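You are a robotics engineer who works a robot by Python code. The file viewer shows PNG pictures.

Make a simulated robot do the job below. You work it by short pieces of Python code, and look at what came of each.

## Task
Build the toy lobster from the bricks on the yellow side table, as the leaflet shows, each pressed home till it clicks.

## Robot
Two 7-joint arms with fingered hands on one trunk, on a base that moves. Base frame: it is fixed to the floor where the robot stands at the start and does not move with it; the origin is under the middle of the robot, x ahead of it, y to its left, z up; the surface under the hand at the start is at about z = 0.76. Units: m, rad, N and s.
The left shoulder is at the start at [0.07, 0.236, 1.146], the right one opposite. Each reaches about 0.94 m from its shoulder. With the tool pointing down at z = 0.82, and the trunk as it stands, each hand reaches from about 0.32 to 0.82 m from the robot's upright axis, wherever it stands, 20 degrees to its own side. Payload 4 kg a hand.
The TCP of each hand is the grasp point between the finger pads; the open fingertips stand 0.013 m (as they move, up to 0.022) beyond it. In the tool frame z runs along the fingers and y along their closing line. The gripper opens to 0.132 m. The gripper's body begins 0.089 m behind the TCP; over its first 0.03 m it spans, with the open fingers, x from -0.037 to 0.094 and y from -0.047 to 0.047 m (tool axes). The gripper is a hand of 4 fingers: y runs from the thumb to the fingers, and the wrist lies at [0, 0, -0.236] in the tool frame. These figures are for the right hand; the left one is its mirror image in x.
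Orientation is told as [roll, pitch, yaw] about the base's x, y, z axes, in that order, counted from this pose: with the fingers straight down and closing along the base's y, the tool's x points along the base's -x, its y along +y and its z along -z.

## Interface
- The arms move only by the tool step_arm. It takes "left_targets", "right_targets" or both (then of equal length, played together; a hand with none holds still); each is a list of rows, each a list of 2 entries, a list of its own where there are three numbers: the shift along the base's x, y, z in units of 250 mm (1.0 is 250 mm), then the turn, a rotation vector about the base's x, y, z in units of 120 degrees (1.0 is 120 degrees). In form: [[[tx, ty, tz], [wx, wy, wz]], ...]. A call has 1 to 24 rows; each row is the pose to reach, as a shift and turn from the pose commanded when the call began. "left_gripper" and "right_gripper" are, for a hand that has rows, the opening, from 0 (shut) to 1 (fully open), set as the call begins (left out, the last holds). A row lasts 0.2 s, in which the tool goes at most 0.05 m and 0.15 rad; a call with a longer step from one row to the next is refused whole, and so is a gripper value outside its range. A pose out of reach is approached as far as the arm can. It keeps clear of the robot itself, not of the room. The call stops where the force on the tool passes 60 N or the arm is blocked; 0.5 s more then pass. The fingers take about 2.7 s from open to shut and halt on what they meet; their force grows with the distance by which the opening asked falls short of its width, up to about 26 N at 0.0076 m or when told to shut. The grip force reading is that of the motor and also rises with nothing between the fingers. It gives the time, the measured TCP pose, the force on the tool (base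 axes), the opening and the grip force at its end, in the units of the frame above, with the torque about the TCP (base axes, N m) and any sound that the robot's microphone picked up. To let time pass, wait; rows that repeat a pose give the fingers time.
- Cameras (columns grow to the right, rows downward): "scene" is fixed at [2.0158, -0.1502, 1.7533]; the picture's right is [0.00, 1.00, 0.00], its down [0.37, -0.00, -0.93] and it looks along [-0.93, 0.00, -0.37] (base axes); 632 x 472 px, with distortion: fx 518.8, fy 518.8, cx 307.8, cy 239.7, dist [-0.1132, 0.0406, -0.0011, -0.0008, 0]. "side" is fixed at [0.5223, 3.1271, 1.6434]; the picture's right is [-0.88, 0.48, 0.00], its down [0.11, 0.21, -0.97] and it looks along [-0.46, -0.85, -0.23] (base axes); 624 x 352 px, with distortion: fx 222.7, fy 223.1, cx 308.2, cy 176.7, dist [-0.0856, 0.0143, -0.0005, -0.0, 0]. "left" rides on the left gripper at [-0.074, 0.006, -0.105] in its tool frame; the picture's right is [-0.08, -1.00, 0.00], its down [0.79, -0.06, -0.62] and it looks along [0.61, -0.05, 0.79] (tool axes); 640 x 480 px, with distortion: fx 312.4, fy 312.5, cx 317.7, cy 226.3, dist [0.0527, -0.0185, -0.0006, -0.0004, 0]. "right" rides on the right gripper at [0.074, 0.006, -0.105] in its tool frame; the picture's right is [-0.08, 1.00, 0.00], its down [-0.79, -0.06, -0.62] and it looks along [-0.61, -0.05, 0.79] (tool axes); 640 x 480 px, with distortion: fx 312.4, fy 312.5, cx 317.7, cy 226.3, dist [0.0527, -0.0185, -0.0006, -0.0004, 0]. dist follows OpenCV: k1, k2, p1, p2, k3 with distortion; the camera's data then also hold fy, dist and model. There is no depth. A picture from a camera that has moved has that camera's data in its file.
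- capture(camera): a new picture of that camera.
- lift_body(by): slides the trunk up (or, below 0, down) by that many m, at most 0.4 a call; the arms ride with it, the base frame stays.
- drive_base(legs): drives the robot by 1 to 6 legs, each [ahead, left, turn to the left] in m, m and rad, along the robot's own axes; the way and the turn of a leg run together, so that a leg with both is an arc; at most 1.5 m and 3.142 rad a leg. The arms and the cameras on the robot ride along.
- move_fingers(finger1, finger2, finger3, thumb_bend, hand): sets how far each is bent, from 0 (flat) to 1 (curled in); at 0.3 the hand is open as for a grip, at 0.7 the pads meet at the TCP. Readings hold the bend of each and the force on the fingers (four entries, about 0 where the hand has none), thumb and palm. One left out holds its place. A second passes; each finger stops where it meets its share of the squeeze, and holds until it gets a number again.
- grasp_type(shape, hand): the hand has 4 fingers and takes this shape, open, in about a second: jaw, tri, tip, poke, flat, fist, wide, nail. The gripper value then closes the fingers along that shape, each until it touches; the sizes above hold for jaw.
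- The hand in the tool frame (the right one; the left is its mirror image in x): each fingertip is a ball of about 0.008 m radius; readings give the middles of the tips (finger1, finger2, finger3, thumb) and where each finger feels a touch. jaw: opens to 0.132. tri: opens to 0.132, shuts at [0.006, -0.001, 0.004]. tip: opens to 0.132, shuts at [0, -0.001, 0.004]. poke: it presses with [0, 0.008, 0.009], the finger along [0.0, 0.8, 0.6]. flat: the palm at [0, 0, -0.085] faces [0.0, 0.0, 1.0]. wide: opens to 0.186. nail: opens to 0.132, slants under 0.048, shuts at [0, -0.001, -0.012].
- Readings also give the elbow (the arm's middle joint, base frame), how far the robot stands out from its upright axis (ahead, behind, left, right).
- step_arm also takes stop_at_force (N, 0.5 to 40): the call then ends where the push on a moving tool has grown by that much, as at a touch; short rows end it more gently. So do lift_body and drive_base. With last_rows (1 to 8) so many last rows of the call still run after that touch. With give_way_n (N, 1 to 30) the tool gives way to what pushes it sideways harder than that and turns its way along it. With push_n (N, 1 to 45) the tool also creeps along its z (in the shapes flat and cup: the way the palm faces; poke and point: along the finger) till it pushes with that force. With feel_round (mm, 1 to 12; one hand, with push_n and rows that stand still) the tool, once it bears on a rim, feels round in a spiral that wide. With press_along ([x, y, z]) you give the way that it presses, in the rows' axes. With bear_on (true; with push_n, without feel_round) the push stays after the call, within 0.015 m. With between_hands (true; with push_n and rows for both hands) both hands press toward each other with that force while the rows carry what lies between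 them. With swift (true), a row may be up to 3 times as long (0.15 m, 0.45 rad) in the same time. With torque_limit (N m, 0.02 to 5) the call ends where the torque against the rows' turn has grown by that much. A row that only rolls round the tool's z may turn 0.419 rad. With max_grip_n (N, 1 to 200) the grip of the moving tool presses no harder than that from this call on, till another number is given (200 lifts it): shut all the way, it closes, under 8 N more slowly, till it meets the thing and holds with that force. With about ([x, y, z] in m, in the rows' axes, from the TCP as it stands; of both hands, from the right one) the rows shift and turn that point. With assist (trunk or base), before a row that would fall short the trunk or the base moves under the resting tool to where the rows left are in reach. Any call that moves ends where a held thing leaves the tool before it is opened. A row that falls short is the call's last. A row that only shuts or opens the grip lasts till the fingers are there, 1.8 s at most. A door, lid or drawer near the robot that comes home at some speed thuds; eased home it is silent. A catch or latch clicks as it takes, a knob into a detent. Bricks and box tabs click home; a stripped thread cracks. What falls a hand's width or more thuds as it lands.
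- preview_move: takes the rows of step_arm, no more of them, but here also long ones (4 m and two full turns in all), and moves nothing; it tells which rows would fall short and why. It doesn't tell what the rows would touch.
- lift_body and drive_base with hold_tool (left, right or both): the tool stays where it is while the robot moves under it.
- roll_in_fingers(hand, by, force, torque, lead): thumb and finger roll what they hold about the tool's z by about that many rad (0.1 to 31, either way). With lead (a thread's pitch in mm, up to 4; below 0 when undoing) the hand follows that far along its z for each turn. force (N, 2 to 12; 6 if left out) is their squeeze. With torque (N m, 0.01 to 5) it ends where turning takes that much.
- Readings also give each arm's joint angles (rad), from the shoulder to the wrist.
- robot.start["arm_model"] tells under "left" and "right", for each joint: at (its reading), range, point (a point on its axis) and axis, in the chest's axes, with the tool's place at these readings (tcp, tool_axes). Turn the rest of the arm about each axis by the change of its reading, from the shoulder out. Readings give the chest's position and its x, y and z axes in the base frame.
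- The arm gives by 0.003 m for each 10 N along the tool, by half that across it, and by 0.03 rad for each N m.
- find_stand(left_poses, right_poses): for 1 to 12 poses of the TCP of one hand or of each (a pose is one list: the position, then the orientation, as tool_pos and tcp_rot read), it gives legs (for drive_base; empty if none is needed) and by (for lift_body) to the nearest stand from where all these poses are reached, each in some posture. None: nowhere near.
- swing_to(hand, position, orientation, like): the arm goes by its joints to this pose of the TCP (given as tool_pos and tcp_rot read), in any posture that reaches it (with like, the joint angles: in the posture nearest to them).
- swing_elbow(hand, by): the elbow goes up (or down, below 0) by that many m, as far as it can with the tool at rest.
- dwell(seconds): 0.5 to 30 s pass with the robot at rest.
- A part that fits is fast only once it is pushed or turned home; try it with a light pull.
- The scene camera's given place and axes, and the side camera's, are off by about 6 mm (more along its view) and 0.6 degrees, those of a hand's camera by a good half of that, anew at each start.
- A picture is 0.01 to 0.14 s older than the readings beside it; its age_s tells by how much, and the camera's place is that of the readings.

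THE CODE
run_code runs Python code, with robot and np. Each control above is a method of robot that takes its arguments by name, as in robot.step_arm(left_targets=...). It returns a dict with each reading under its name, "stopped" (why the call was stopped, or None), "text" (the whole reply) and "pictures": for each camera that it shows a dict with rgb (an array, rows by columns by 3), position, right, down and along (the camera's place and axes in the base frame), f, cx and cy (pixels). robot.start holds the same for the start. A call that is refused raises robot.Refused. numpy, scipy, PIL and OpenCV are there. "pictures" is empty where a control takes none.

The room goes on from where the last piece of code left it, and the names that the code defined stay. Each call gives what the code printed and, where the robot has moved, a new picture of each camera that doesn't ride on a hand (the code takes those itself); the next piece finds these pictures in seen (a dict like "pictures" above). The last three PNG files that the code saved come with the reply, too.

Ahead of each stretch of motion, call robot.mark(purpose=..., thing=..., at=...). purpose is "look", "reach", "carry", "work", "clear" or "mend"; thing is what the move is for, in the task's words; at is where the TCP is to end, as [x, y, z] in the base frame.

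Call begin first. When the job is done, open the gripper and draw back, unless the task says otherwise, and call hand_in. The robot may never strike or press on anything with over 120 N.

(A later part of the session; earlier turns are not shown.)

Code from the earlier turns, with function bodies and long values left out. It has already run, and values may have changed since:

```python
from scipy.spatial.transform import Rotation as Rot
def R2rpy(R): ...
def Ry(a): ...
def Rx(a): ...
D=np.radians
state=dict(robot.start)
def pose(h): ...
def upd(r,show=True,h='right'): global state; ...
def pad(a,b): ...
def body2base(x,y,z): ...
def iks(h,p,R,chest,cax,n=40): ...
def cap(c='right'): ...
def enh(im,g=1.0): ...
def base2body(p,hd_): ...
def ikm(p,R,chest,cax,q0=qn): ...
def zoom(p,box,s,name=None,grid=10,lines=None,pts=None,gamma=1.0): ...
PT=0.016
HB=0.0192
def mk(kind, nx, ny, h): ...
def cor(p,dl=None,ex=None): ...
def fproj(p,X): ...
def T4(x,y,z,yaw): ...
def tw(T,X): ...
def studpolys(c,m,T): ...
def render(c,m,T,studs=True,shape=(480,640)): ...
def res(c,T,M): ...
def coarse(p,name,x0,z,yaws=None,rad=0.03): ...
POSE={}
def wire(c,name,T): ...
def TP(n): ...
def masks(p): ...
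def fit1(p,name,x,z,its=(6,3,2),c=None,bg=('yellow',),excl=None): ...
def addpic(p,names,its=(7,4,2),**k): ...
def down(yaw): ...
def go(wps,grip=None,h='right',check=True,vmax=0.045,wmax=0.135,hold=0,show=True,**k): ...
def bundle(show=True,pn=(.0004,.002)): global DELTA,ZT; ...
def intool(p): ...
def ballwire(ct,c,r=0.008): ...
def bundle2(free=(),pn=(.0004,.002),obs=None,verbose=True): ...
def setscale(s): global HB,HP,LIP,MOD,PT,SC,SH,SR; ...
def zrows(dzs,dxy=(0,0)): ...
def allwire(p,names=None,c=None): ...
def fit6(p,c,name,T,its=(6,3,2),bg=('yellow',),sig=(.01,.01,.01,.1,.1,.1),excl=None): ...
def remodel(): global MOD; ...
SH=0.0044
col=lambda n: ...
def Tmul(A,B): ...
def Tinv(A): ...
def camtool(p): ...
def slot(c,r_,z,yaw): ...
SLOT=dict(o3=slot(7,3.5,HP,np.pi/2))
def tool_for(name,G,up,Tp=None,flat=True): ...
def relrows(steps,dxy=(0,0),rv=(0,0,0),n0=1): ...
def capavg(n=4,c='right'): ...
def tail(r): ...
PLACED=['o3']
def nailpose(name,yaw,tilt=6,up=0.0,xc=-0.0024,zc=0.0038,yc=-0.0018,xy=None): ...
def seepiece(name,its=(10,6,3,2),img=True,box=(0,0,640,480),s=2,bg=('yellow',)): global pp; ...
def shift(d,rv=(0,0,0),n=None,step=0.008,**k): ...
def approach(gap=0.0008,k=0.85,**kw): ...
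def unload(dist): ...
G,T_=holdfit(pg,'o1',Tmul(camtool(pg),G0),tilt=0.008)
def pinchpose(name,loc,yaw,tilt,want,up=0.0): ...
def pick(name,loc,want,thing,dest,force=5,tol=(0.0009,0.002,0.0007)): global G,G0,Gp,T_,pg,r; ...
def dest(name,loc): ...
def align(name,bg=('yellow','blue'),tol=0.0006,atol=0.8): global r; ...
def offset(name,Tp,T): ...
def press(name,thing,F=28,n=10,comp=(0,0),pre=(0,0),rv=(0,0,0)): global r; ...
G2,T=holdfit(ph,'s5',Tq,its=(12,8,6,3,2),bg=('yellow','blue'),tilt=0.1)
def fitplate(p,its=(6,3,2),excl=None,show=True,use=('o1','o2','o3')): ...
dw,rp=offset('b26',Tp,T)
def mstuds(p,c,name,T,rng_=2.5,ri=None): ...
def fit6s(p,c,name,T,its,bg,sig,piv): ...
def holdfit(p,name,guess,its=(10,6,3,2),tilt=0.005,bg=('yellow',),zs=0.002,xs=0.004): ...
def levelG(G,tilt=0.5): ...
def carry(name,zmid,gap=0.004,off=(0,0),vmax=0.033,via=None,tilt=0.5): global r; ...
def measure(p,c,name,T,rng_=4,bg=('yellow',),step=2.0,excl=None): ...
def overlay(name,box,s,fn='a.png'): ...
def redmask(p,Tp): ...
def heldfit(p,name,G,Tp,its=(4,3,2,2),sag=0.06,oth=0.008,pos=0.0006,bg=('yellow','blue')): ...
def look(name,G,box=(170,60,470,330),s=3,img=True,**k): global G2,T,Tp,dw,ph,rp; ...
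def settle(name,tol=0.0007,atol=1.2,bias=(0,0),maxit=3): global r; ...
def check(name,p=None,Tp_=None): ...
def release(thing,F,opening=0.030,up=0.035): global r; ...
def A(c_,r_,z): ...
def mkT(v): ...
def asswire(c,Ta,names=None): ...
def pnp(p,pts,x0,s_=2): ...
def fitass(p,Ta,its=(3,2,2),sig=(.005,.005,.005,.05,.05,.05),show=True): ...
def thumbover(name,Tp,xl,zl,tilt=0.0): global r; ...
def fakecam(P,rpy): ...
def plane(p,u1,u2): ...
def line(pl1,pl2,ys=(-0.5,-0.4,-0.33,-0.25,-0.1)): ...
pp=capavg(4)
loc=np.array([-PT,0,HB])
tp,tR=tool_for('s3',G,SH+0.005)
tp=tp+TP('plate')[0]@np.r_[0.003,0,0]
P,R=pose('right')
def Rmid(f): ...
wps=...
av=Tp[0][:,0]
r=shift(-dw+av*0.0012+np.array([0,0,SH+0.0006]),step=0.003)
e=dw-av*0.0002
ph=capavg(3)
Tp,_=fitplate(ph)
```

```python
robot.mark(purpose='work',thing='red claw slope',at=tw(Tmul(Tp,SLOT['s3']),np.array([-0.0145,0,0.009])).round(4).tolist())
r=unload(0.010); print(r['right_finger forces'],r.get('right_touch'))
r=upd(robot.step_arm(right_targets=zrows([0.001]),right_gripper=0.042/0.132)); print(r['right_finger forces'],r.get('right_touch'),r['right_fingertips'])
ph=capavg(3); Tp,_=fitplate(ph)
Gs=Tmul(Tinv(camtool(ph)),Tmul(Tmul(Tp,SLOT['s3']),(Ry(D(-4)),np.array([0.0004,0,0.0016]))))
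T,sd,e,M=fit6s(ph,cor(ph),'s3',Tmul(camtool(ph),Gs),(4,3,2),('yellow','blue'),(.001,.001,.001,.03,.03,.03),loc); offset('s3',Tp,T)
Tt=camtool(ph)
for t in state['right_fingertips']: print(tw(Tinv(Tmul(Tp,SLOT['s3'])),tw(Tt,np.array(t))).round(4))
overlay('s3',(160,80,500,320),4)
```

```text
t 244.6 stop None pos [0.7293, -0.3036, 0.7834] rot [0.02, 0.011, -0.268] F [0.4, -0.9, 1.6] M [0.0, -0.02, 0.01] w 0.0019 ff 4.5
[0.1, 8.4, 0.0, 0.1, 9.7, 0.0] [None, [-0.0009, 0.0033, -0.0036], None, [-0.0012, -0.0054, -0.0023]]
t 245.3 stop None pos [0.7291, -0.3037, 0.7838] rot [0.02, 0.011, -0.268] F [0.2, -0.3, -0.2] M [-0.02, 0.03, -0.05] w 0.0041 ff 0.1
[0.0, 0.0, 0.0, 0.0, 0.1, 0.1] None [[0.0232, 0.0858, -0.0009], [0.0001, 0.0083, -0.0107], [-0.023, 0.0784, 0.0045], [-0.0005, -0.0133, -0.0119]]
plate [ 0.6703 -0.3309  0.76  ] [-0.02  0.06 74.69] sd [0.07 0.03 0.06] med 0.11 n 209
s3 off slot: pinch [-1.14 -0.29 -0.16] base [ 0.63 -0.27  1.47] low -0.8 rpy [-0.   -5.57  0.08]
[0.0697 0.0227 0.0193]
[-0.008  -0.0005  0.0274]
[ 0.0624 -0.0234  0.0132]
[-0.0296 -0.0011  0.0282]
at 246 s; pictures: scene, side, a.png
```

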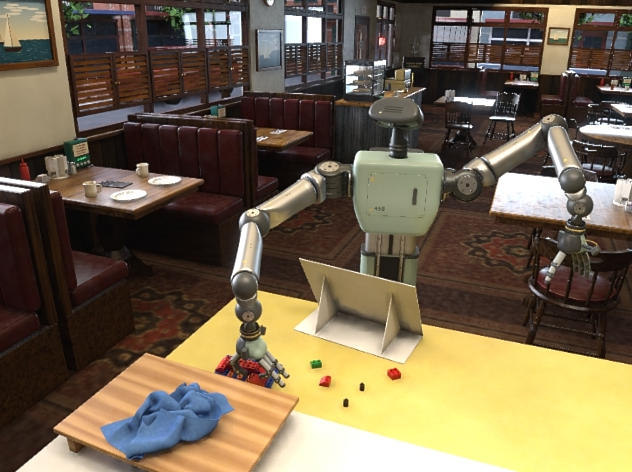

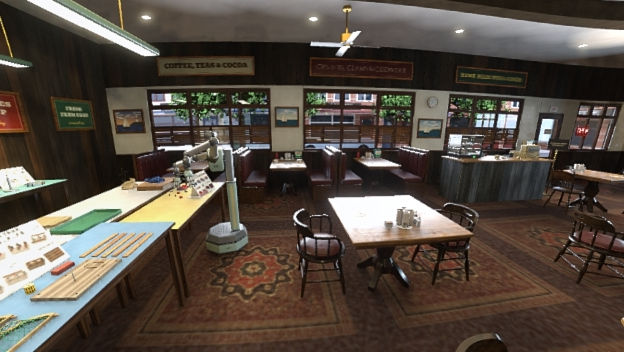

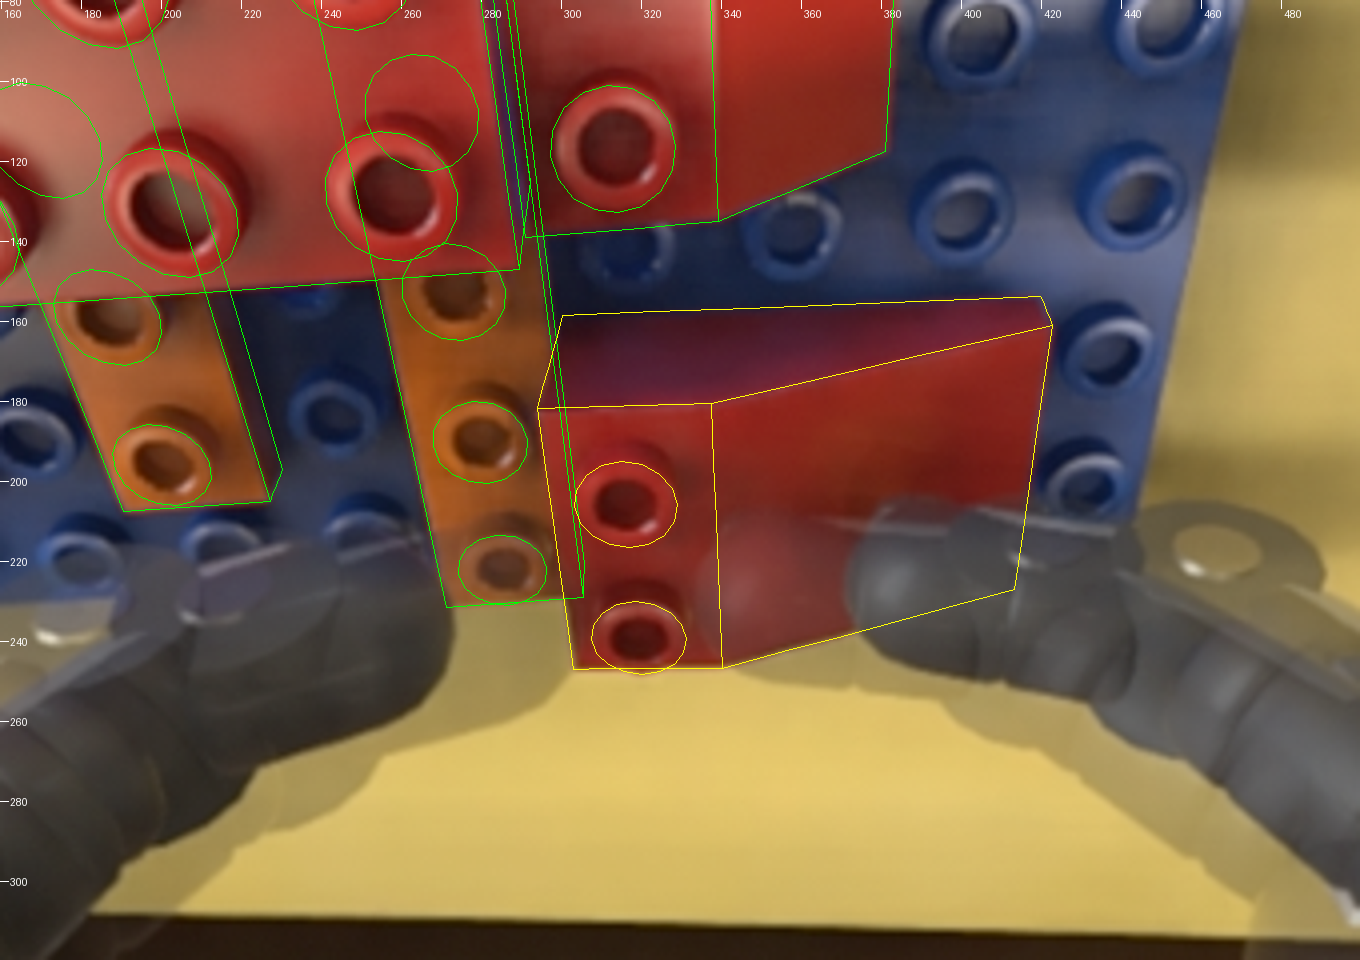

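```python
ph=capavg(3); c=cor(ph); Tt=camtool(ph)
L=wire(c,'s3',T)
ct=intool(ph) if 'tool' in ph else None
for t in ([-0.0005,0.0293,-0.0109],[0.0,-0.0316,-0.0122]):
    X=tw(Tt,np.array(t)); print(tw(Tinv(Tmul(Tp,SLOT['s3'])),X).round(4)); u=fproj(c,X); d=np.linalg.norm(X-c['position']); L.append(([u+0.008/d*c['f']*np.array([np.cos(a),np.sin(a)]) for a in np.linspace(0,6.3,30)],(0,255,255)))
zoom(ph,(100,60,640,400),2,'a.png',grid=40,gamma=0.8,lines=L)
```

```text
[ 0.013  -0.0011  0.028 ]
[-0.0479 -0.0006  0.0282]
at 246 s; pictures: a.png
```

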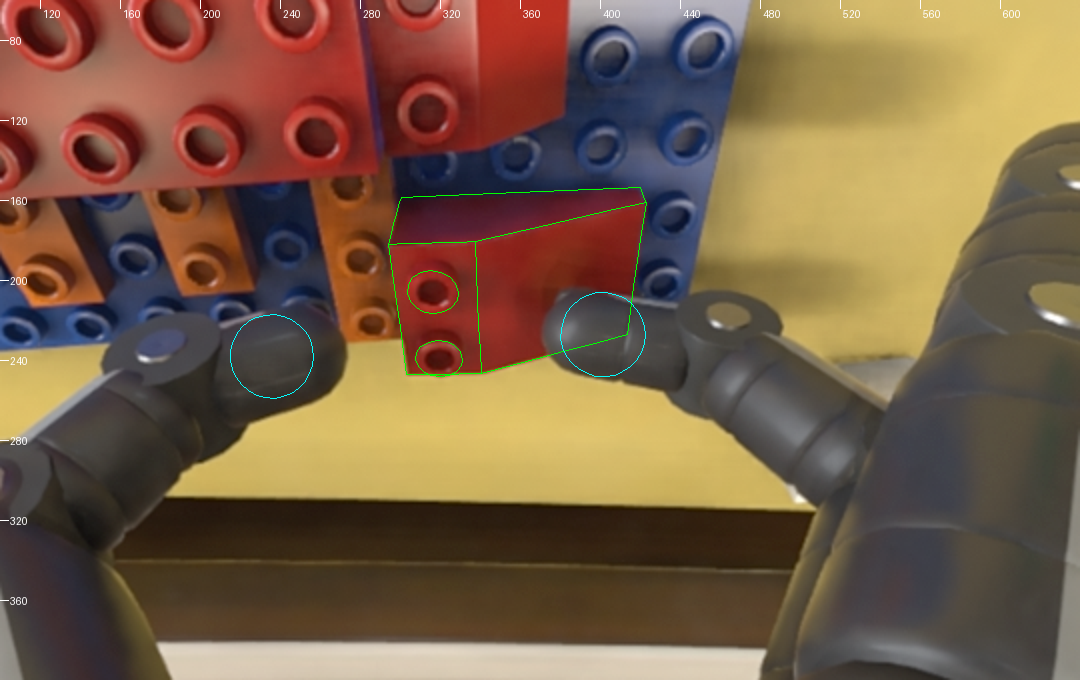

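```python
av=Tp[0][:,0]; bv=Tp[0][:,1]
press('s3','red claw slope',F=24,n=10,pre=(av*0.002+bv*0.0008)[:2])
print(r['right_fingertips'])
ph=capavg(3); Tp,_=fitplate(ph)
T,sd,e,M=fit6s(ph,cor(ph),'s3',Tmul(Tp,SLOT['s3']),(5,3,2),('yellow','blue'),(.001,.001,.001,.03,.03,.03),loc); offset('s3',Tp,T)
T=Tmul(Tp,SLOT['s3']); overlay('s3',(160,80,500,320),4)
```

```text
t 248.5 stop None pos [0.7307, -0.3006, 0.7724] rot [0.04, 0.003, -0.264] F [-3.8, -0.1, 26.4] M [0.56, -0.17, 0.06] w 0.0406 ff 0.1
[0.1, 26.1, 0.1, 0.0, 2.6, 0.0] [None, [0.0001, 0.0234, -0.0054], None, [-0.0024, -0.0257, -0.0028]]
['heard: click']
[[0.0225, 0.1005, -0.0116], [0.0011, 0.0281, -0.0129], [-0.0228, 0.1034, -0.0123], [-0.0002, -0.0309, -0.011]]
plate [ 0.6716 -0.3292  0.7617] [ 0.04  0.09 74.71] sd [0.09 0.04 0.06] med 0.10 n 177
s3 off slot: pinch [ 0.09 -0.4  -0.53] base [ 0.38 -0.35 -0.28] low -0.7 rpy [ 0.06 -0.89  0.12]
at 248 s; pictures: scene, side, a.png
```

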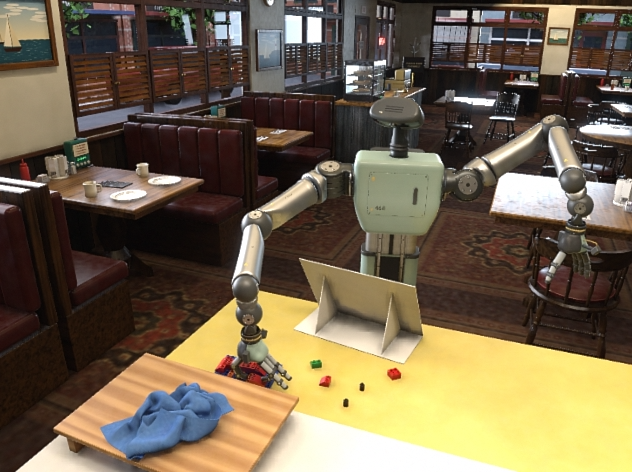

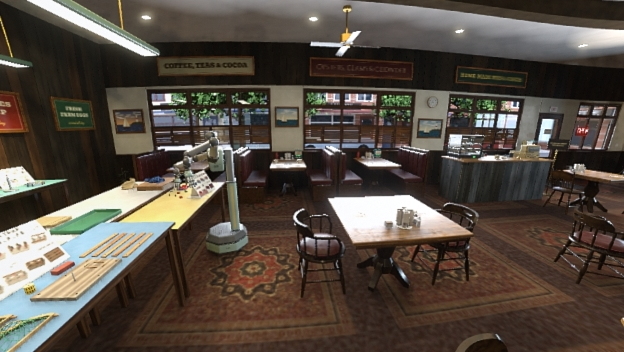

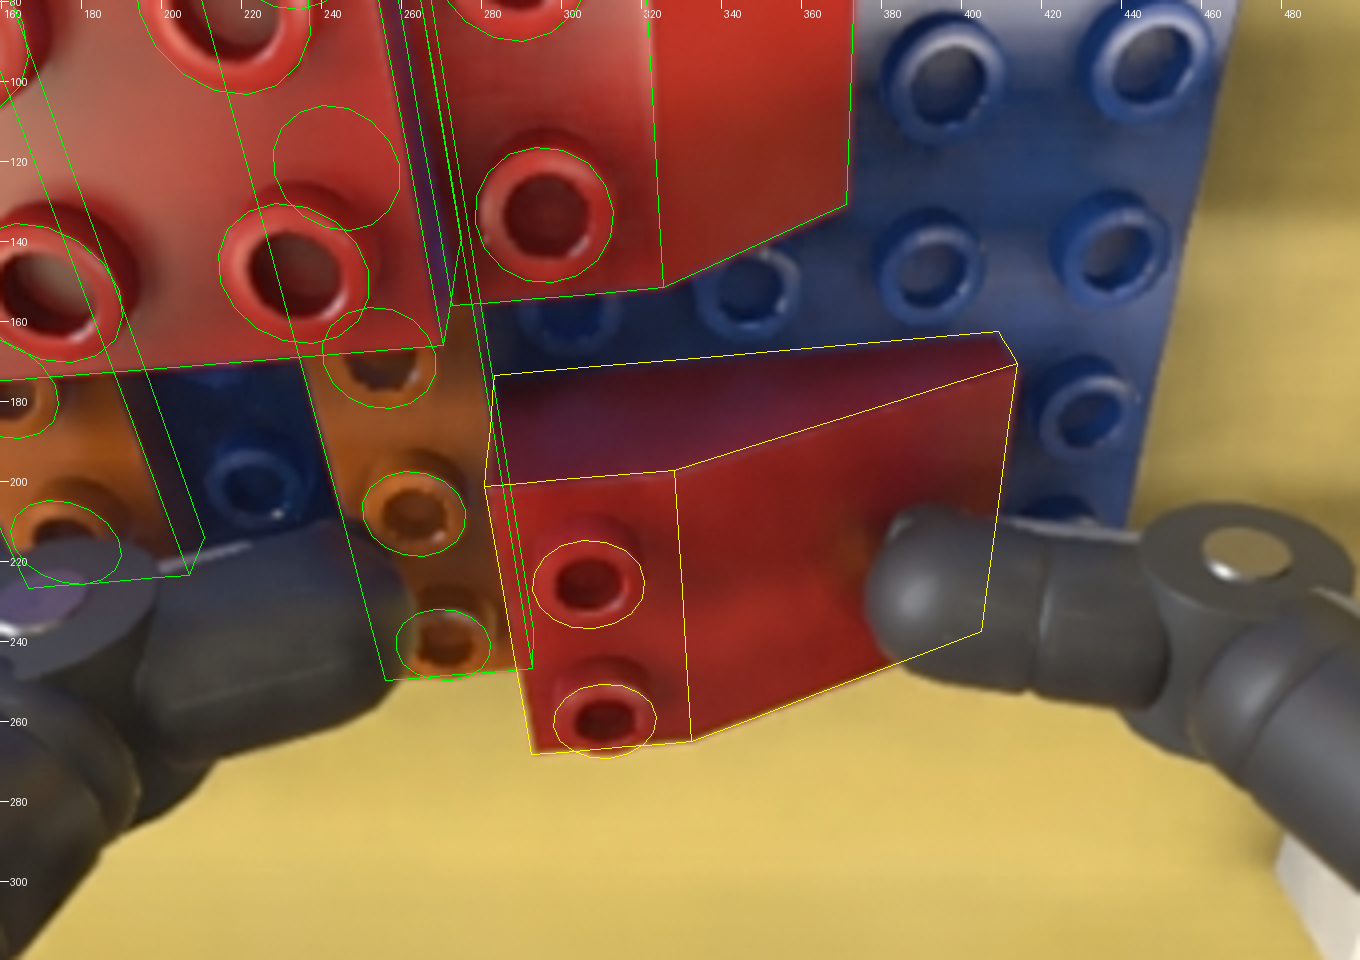

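```python
PLACED.append('s3'); POSE['plate']=np.array([0.6712,-0.3298,D(74.7)])
P,R=pose('right'); robot.mark(purpose='clear',thing='red claw slope',at=(P+[0,0,0.035]).tolist())
r=upd(robot.step_arm(right_targets=zrows([0.008,0.018,0.034,0.046]))); print(r['right_finger forces'])
assert max(r['right_finger forces'])<0.8
ph=capavg(3); Tq=fitass(ph,TP('plate'),its=(10,6,3,2),sig=(.01,.01,.001,.004,.004,.05))
POSE['plate']=np.array([Tq[1][0],Tq[1][1],np.arctan2(Tq[0][1,0],Tq[0][0,0])]); Tp,_=fitplate(ph)
T=Tmul(Tp,SLOT['s3']); overlay('s3',(100,0,540,300),3,'b.png')
name='s4'; loc=np.array([-PT/2,0,HB]); want=np.array([0.0,-0.0010,-0.0028])
tp,tR=pinchpose('s4',loc,POSE['s4'][2]+np.pi/2,4,want,up=0.016)
robot.mark(purpose='reach',thing='red 2x2 slope',at=(tp-[0,0,0.016]).round(4).tolist())
P,R=pose('right')
r=go([(np.r_[P[:2]+(tp[:2]-P[:2])*0.88,0.808],tR),(tp,tR)],grip=0.0105,vmax=0.035)
print(r['right_finger forces'],r.get('right_touch'),r['right_fingertips'])
Gp,T_=seepiece('s4')
```

```text
t 249.8 stop None pos [0.7289, -0.3007, 0.8057] rot [0.019, 0.01, -0.266] F [0.4, -1.0, 0.1] M [-0.02, -0.04, 0.01] w 0.039 ff 0.0
[0.0, 0.0, 0.1, 0.1, 0.0, 0.0]
assembly [ 0.6719 -0.3297  0.7614] [-0.04  0.06 74.84] med 0.18 n 676
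plate [ 0.6719 -0.3298  0.7615] [-0.01  0.02 74.85] sd [0.06 0.04 0.08] med 0.11 n 262
t 252.3 stop None pos [0.7274, -0.0783, 0.793] rot [0.07, 0.001, -0.279] F [0.3, -0.7, 0.4] M [0.0, 0.01, 0.02] w 0.0126 ff 0.0
[0.0, 0.1, 0.0, 0.0, 0.0, 0.1] None [[0.0236, 0.1016, -0.0117], [0.0002, 0.0137, -0.0106], [-0.0232, 0.103, -0.0126], [0.0, -0.0168, -0.0134]]
s4 pinch in tool [-0.2 -1.5 13.3] rpy [  0.1  -4.3 -89.7] sd [0.11 0.05 0.21] [0.1 0.2 0.2] med 0.17 n 136
s4 moved [ 0.4 -0.7  0. ]
at 252 s; pictures: scene, side, b.png, a.png
```

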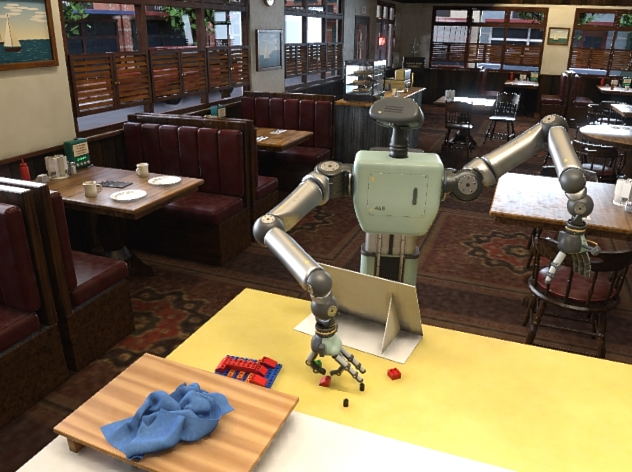

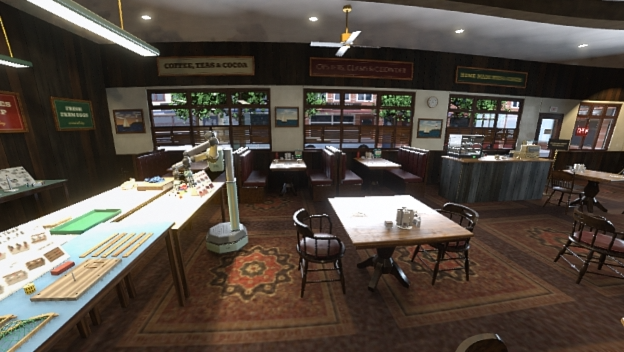

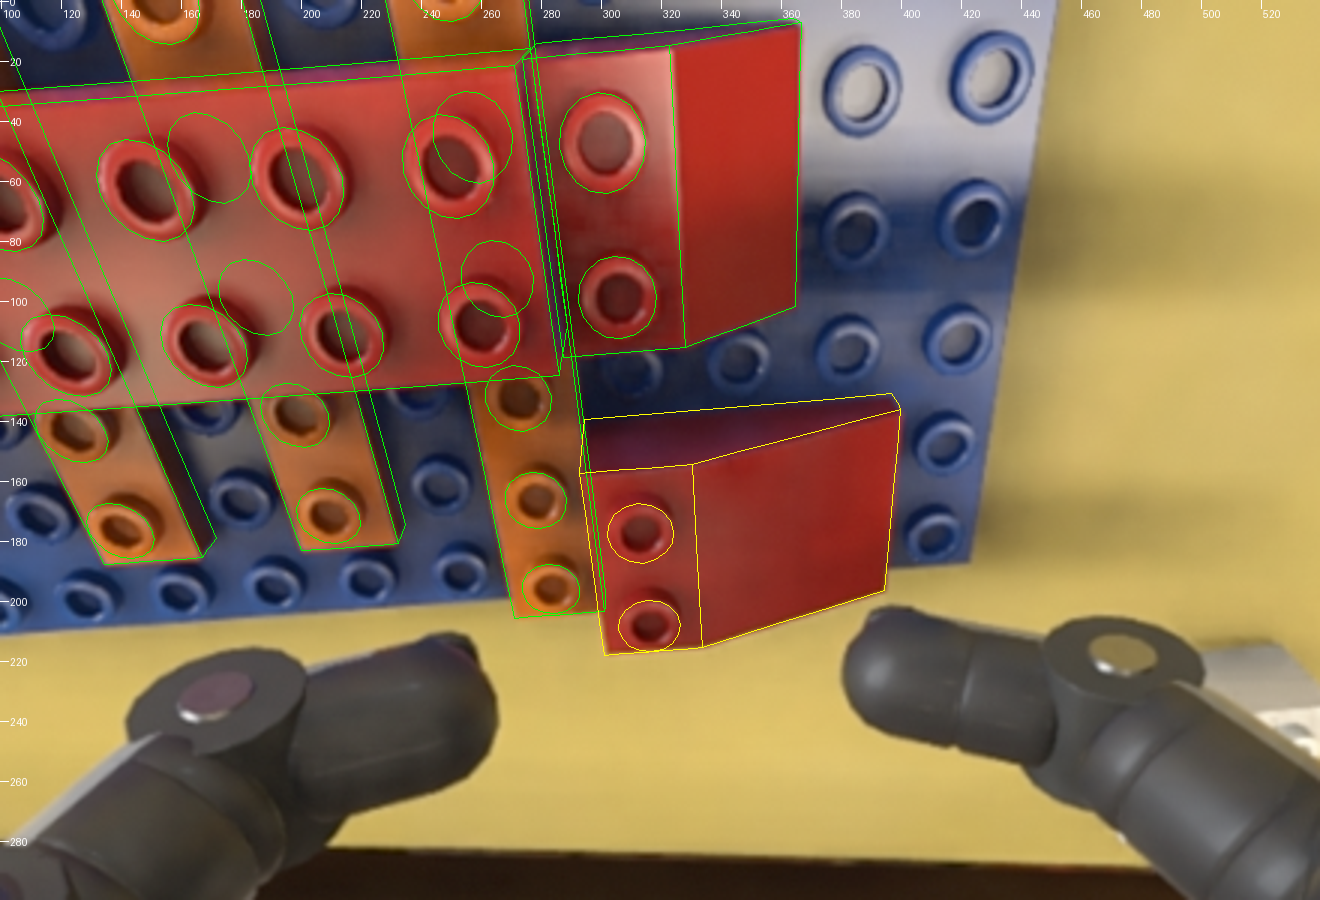

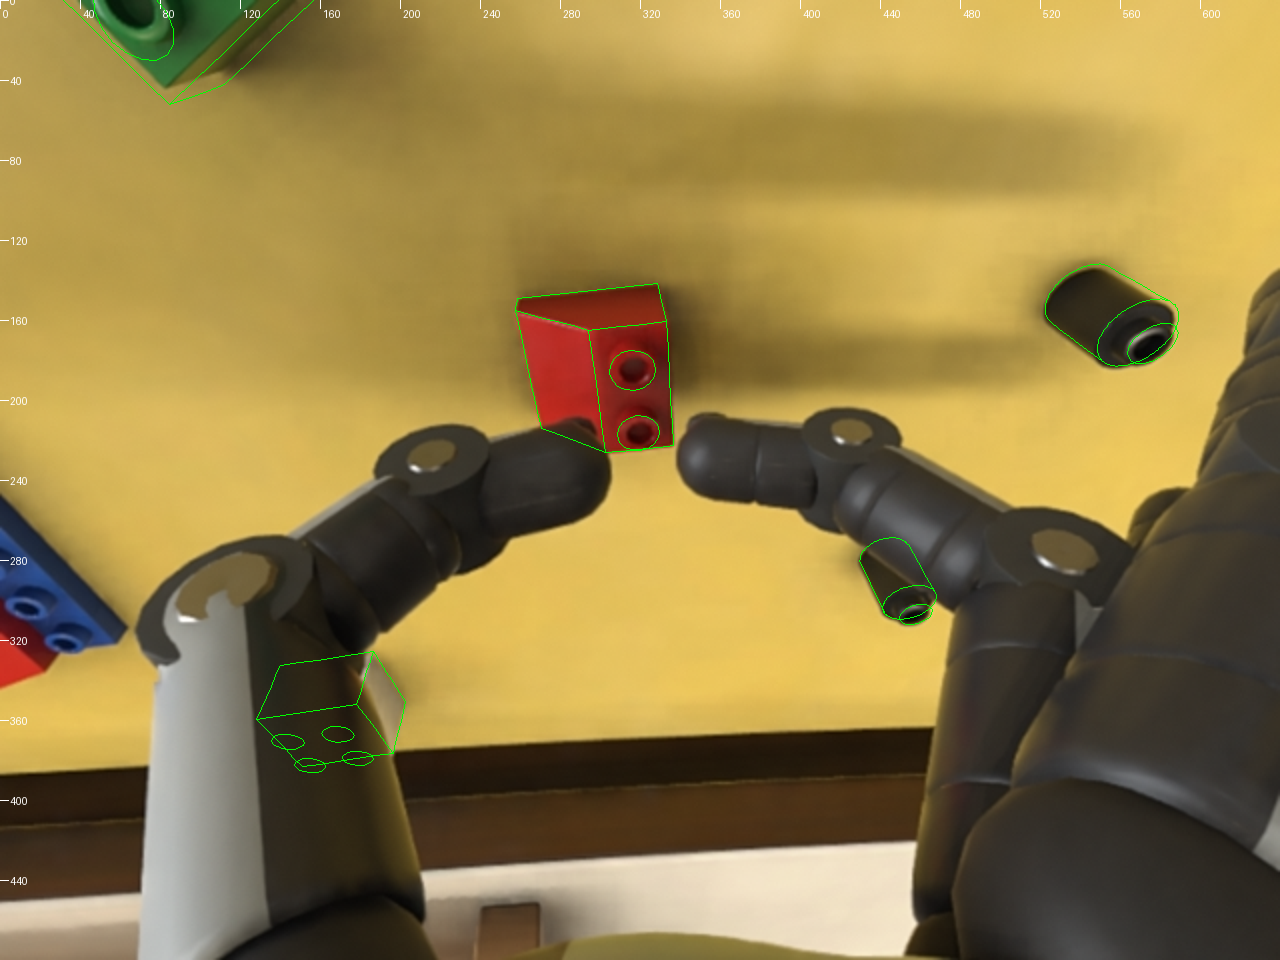

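```python
want=np.array([0.0,0.0004,-0.0028])
pick('s4',loc,want,'red 2x2 slope',dest('s4',loc),force=7,tol=(0.0012,0.0013,0.0008))
```

```text
t 253.5 stop None pos [0.7268, -0.081, 0.7753] rot [0.07, 0.001, -0.279] F [0.0, 0.4, 0.2] M [0.01, 0.02, -0.03] w 0.0126 ff 0.1
s4 pinch in tool [-0.6  1.5 -3.3] rpy [  0.1  -4.2 -89.7] sd [0.11 0.07 0.19] [0.2 0.2 0.2] med 0.16 n 111
s4 moved [ 0.2 -0.3 -0.2]
err [-0.6  1.1 -0.5]
t 254.4 stop None pos [0.7268, -0.081, 0.7755] rot [0.07, 0.001, -0.279] F [-0.3, 0.0, -0.2] M [0.0, -0.02, -0.03] w 0.006 ff 3.4
[0.0, 1.1, 0.1, 0.0, 1.2, 0.1] [None, [0.0005, 0.0022, -0.0058], None, [0.0011, -0.0078, -0.0038]] [[0.0235, 0.0986, -0.009], [0.0, 0.0081, -0.0122], [-0.0233, 0.0976, -0.0089], [-0.0001, -0.0123, -0.0136]]
s4 pinch in tool [-0.2  1.5 -2.9] rpy [  0.7  -4.8 -89.9] sd [0.16 0.07 0.27] [0.2 0.3 0.2] med 0.14 n 101
Traceback (most recent call last):
  File "code126", line 2, in <module>
    pick('s4',loc,want,'red 2x2 slope',dest('s4',loc),force=7,tol=(0.0012,0.0013,0.0008))
    ~~~~^^^^^^^^^^^^^^^^^^^^^^^^^^^^^^^^^^^^^^^^^^^^^^^^^^^^^^^^^^^^^^^^^^^^^^^^^^^^^^^^^
  File "code61", line 11, in pick
    assert r['right_finger forces'][1]>2 and r['right_finger forces'][4]>2
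           ^^^^^^^^^^^^^^^^^^^^^^^^^^^^^^^^^^^^^^^^^^^^^^^^^^^^^^^^^^^^^^^
AssertionError
at 254 s; pictures: scene, side
```

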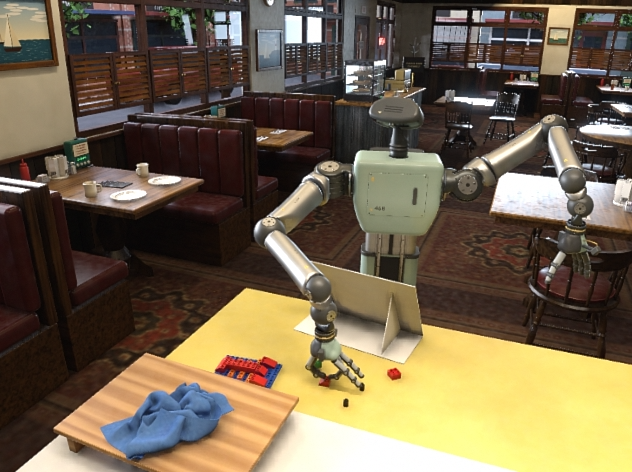

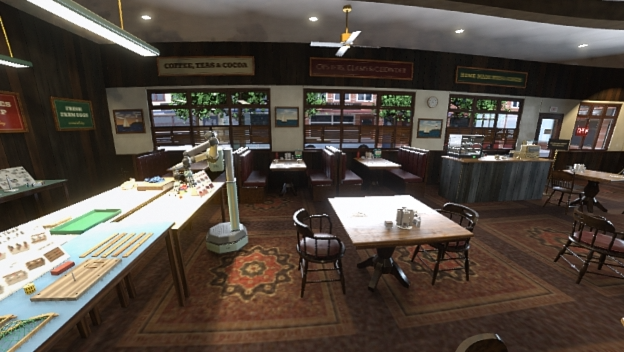

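```python
pg=capavg(3); G0,T_=holdfit(pg,'s4',TP('s4'),tilt=0.02,zs=0.001)
zoom(pg,(220,120,420,300),6,'a.png',grid=20,gamma=0.7,lines=wire(cor(pg),'s4',T_))
```

```text
s4 pinch in tool [-0.3  1.5 -2.7] rpy [  0.7  -4.9 -90. ] sd [0.16 0.07 0.27] [0.2 0.3 0.2] med 0.11 n 95
at 254 s; pictures: a.png
```

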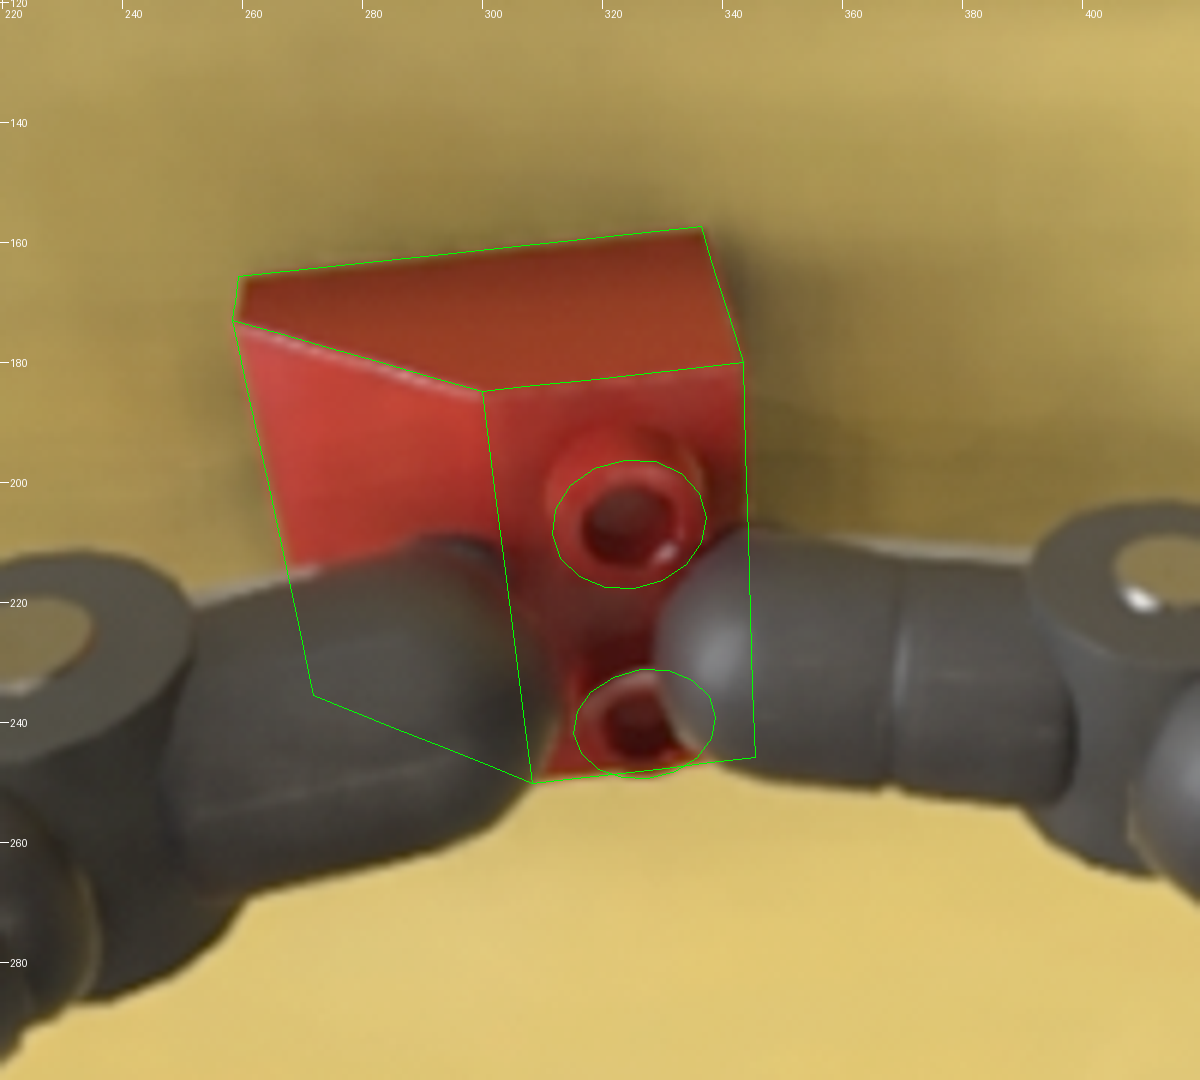

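```python
P,R=pose('right'); robot.mark(purpose='mend',thing='red 2x2 slope',at=P.round(4).tolist())
want=np.array([0.0,-0.0010,-0.0026]); Tt=camtool(pg)
rv=Tt[0][:,0]*D(2.6)
Rn=Rot.from_rotvec(rv).as_matrix()@Tt[0]; print(np.degrees(R2rpy(Rn)))
d=tw(T_,loc)-Rn@want-Tt[1]; print(d)
rows=[[[0,0,0],[0,0,0]],[[0,0,0.0005/0.25],[0,0,0]],[list(d/0.25),list(rv/D(120))]]
r=upd(robot.step_arm(right_targets=rows,right_gripper=0.009/0.132)); print(r['right_finger forces'],r.get('right_touch'),r['right_fingertips'])
Gp,T_=seepiece('s4',box=(220,120,420,300),s=6)
```

```text
[  1.4415  -0.0248 -15.8526]
[0.0009 0.0022 0.0002]
t 255.5 stop None pos [0.7278, -0.0793, 0.7756] rot [0.027, -0.001, -0.278] F [0.6, -0.4, 2.0] M [0.0, 0.01, 0.0] w 0.0088 ff 0.0
[0.0, 0.0, 0.0, 0.0, 1.7, 0.0] [None, None, None, [0.0015, -0.0084, -0.0036]] [[0.0227, 0.1025, -0.0122], [0.0001, 0.0121, -0.0107], [-0.023, 0.1027, -0.0121], [-0.0006, -0.014, -0.0128]]
s4 pinch in tool [ 0.7 -2.8 -2.6] rpy [  0.1  -1.7 -89.3] sd [0.13 0.1  0.26] [0.1 0.2 0.2] med 0.16 n 100
s4 moved [-1.3 -1.2  0.5]
at 256 s; pictures: scene, side, a.png
```

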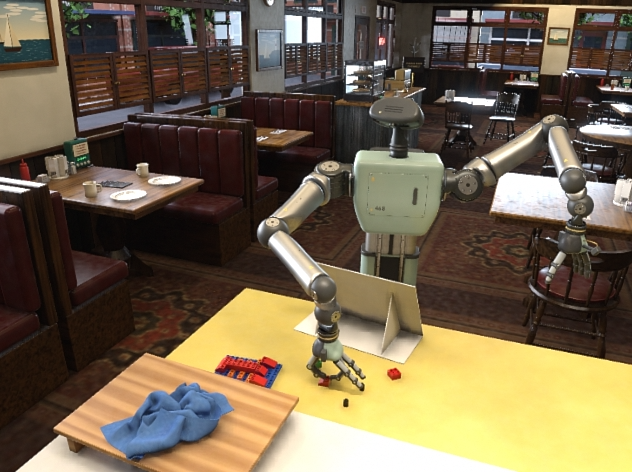

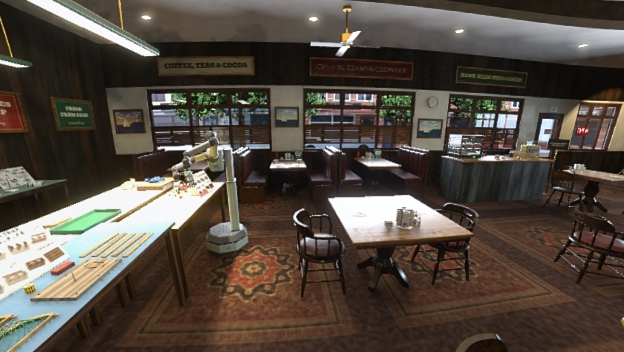

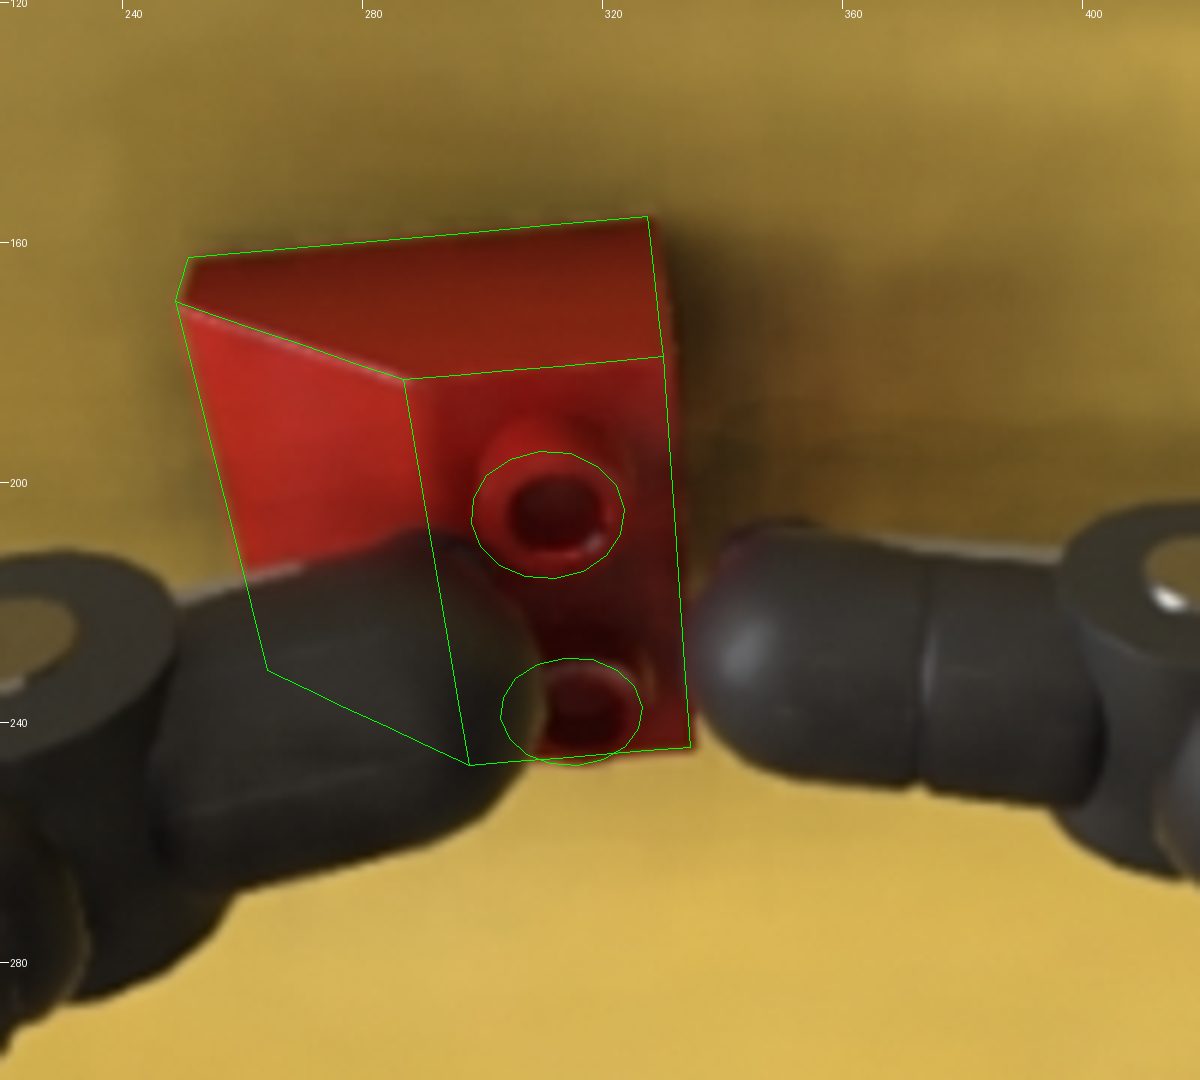

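```python
Gp,T_=seepiece('s4',box=(220,120,420,300),s=6)
want=np.array([0.0,-0.0010,-0.0020]); e=tw(Gp,loc)-want; print(e*1000)
d=camtool(pp)[0]@e
r=upd(robot.step_arm(right_targets=[[[0,0,d[2]/0.25],[0,0,0]],[list(d/0.25),[0,0,0]]])); print(r['right_finger forces'],r.get('right_touch'),r['right_fingertips'])
Gp,T_=seepiece('s4',box=(220,120,420,300),s=6)
```

```text
s4 pinch in tool [ 0.7 -2.8 -2.6] rpy [  0.1  -1.7 -89.3] sd [0.13 0.1  0.25] [0.1 0.2 0.2] med 0.15 n 98
s4 moved [-0.  -0.1 -0. ]
[ 0.7172 -1.7956 -0.5879]
t 256.2 stop None pos [0.7265, -0.0796, 0.7757] rot [0.027, -0.001, -0.278] F [-0.2, 0.0, 0.8] M [0.0, 0.04, -0.03] w 0.0087 ff 0.1
[0.0, 0.0, 0.1, 0.0, 0.2, 0.0] None [[0.0227, 0.1025, -0.0122], [0.0001, 0.0121, -0.0107], [-0.023, 0.1027, -0.0121], [0.0001, -0.0138, -0.0124]]
s4 pinch in tool [ 0.3 -2.1 -1.9] rpy [  0.1  -1.7 -89.4] sd [0.12 0.1  0.24] [0.1 0.2 0.2] med 0.14 n 101
s4 moved [-1.8 -0.6 -0.2]
at 256 s; pictures: scene, side, a.png
```

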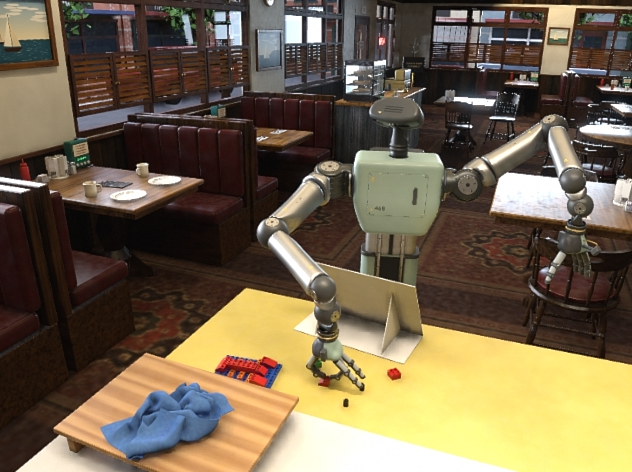

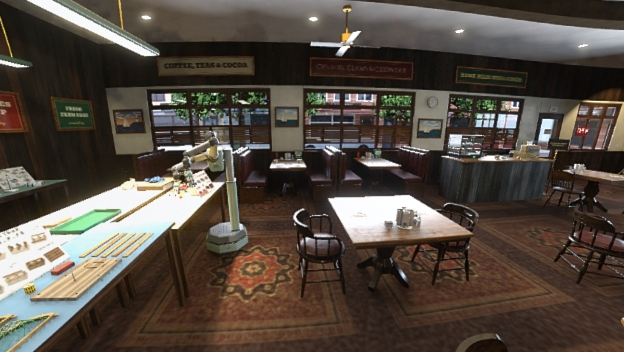

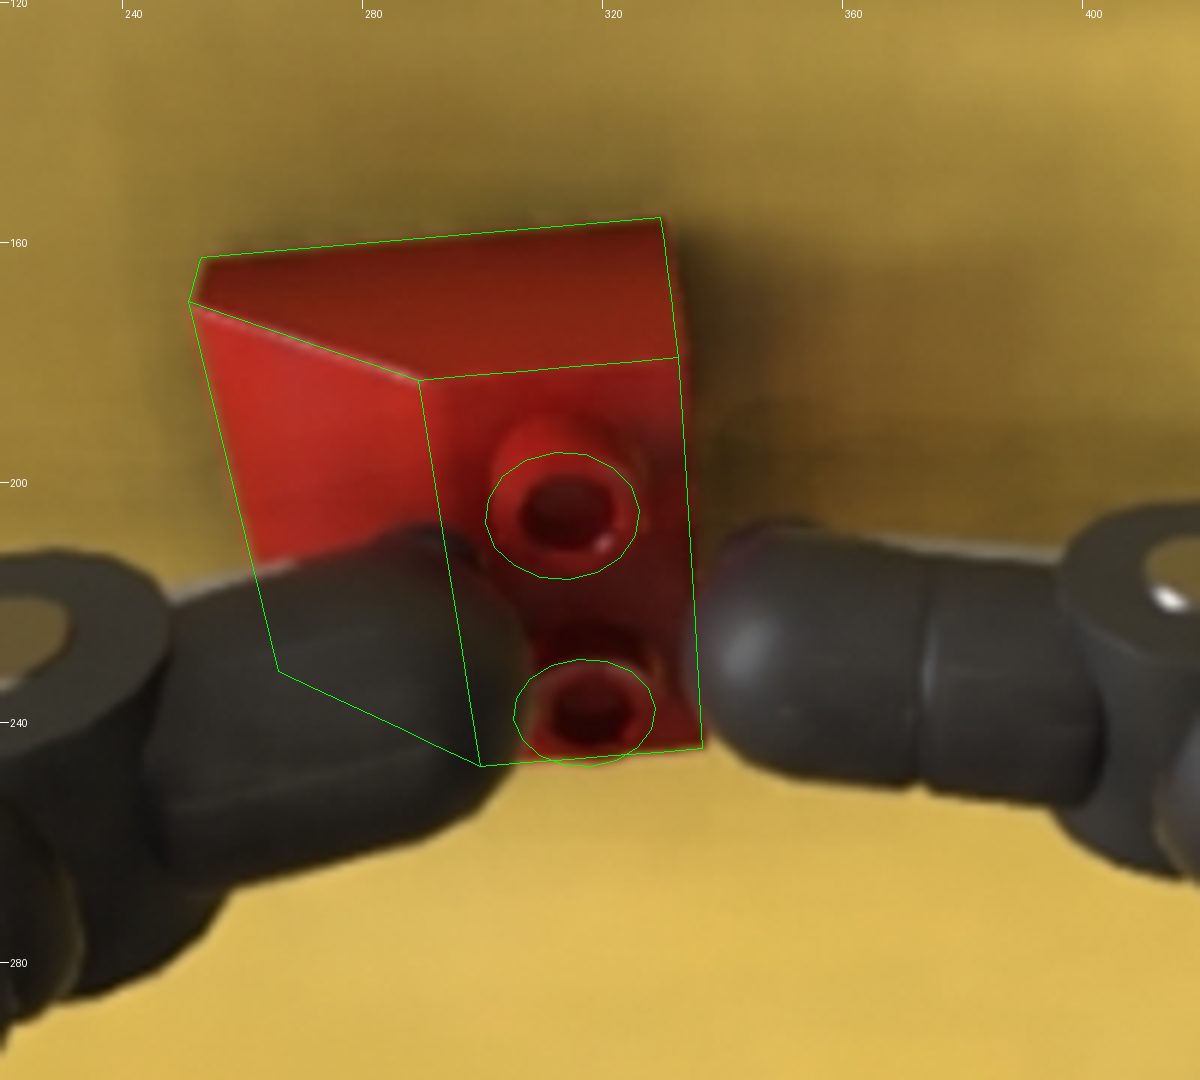

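```python
def grab(name,thing,force=7):
    global r,pg,G0,G,T_
    r=upd(robot.step_arm(right_targets=zrows([0.0]),right_gripper=0.0,max_grip_n=force)); print(r['right_finger forces'],r.get('right_touch'),r['right_fingertips'])
    pg=capavg(2); G0,T_=holdfit(pg,name,TP(name),tilt=0.01,zs=0.001)
    assert r['right_finger forces'][1]>1.8 and r['right_finger forces'][4]>1.8
    robot.mark(purpose='carry',thing=thing,at=dest(name,loc))
    r=upd(robot.step_arm(right_targets=zrows([0.005,0.012]))); print(r['right_finger forces'],r.get('right_touch'),r['right_fingertips'])
    pg=capavg(3); G,T_=holdfit(pg,name,Tmul(camtool(pg),G0),tilt=0.02)
    zoom(pg,(220,120,420,300),5,'a.png',grid=20,gamma=0.7,lines=wire(cor(pg),name,T_))
    POSE[name+'_0']=POSE.pop(name)
grab('s4','red 2x2 slope')
```

```text
t 257.5 stop None pos [0.7265, -0.0795, 0.7756] rot [0.027, -0.001, -0.278] F [-0.3, -0.1, 1.0] M [0.02, 0.01, 0.03] w 0.0015 ff 6.6
[0.1, 6.2, 0.0, 0.0, 5.9, 0.0] [None, [-0.0005, 0.0027, -0.003], None, [0.0008, -0.005, -0.0028]] [[0.0229, 0.0944, -0.0054], [-0.0003, 0.0078, -0.011], [-0.0231, 0.0941, -0.0053], [0.0006, -0.0111, -0.0122]]
s4 pinch in tool [-0.3 -0.5 -1.9] rpy [  0.4  -2.  -90.1] sd [0.3  0.16 0.57] [0.3 0.4 0.2] med 0.12 n 83
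t 258.4 stop None pos [0.726, -0.0796, 0.7892] rot [0.027, -0.001, -0.278] F [-0.4, -1.2, -0.8] M [0.0, -0.04, 0.03] w 0.0013 ff 7.8
[0.0, 6.3, 0.0, 0.0, 5.5, 0.1] [None, [0.0004, 0.0028, -0.0041], None, [0.0003, -0.0051, -0.003]] [[0.0233, 0.081, 0.0019], [-0.0003, 0.0078, -0.011], [-0.0226, 0.0868, -0.0008], [0.0006, -0.0111, -0.0122]]
s4 pinch in tool [ 0.4 -0.3 -3. ] rpy [  0.6  -1.1 -89.8] sd [0.25 0.09 0.42] [0.3 0.4 0.2] med 0.15 n 108
at 258 s; pictures: scene, side, a.png
```

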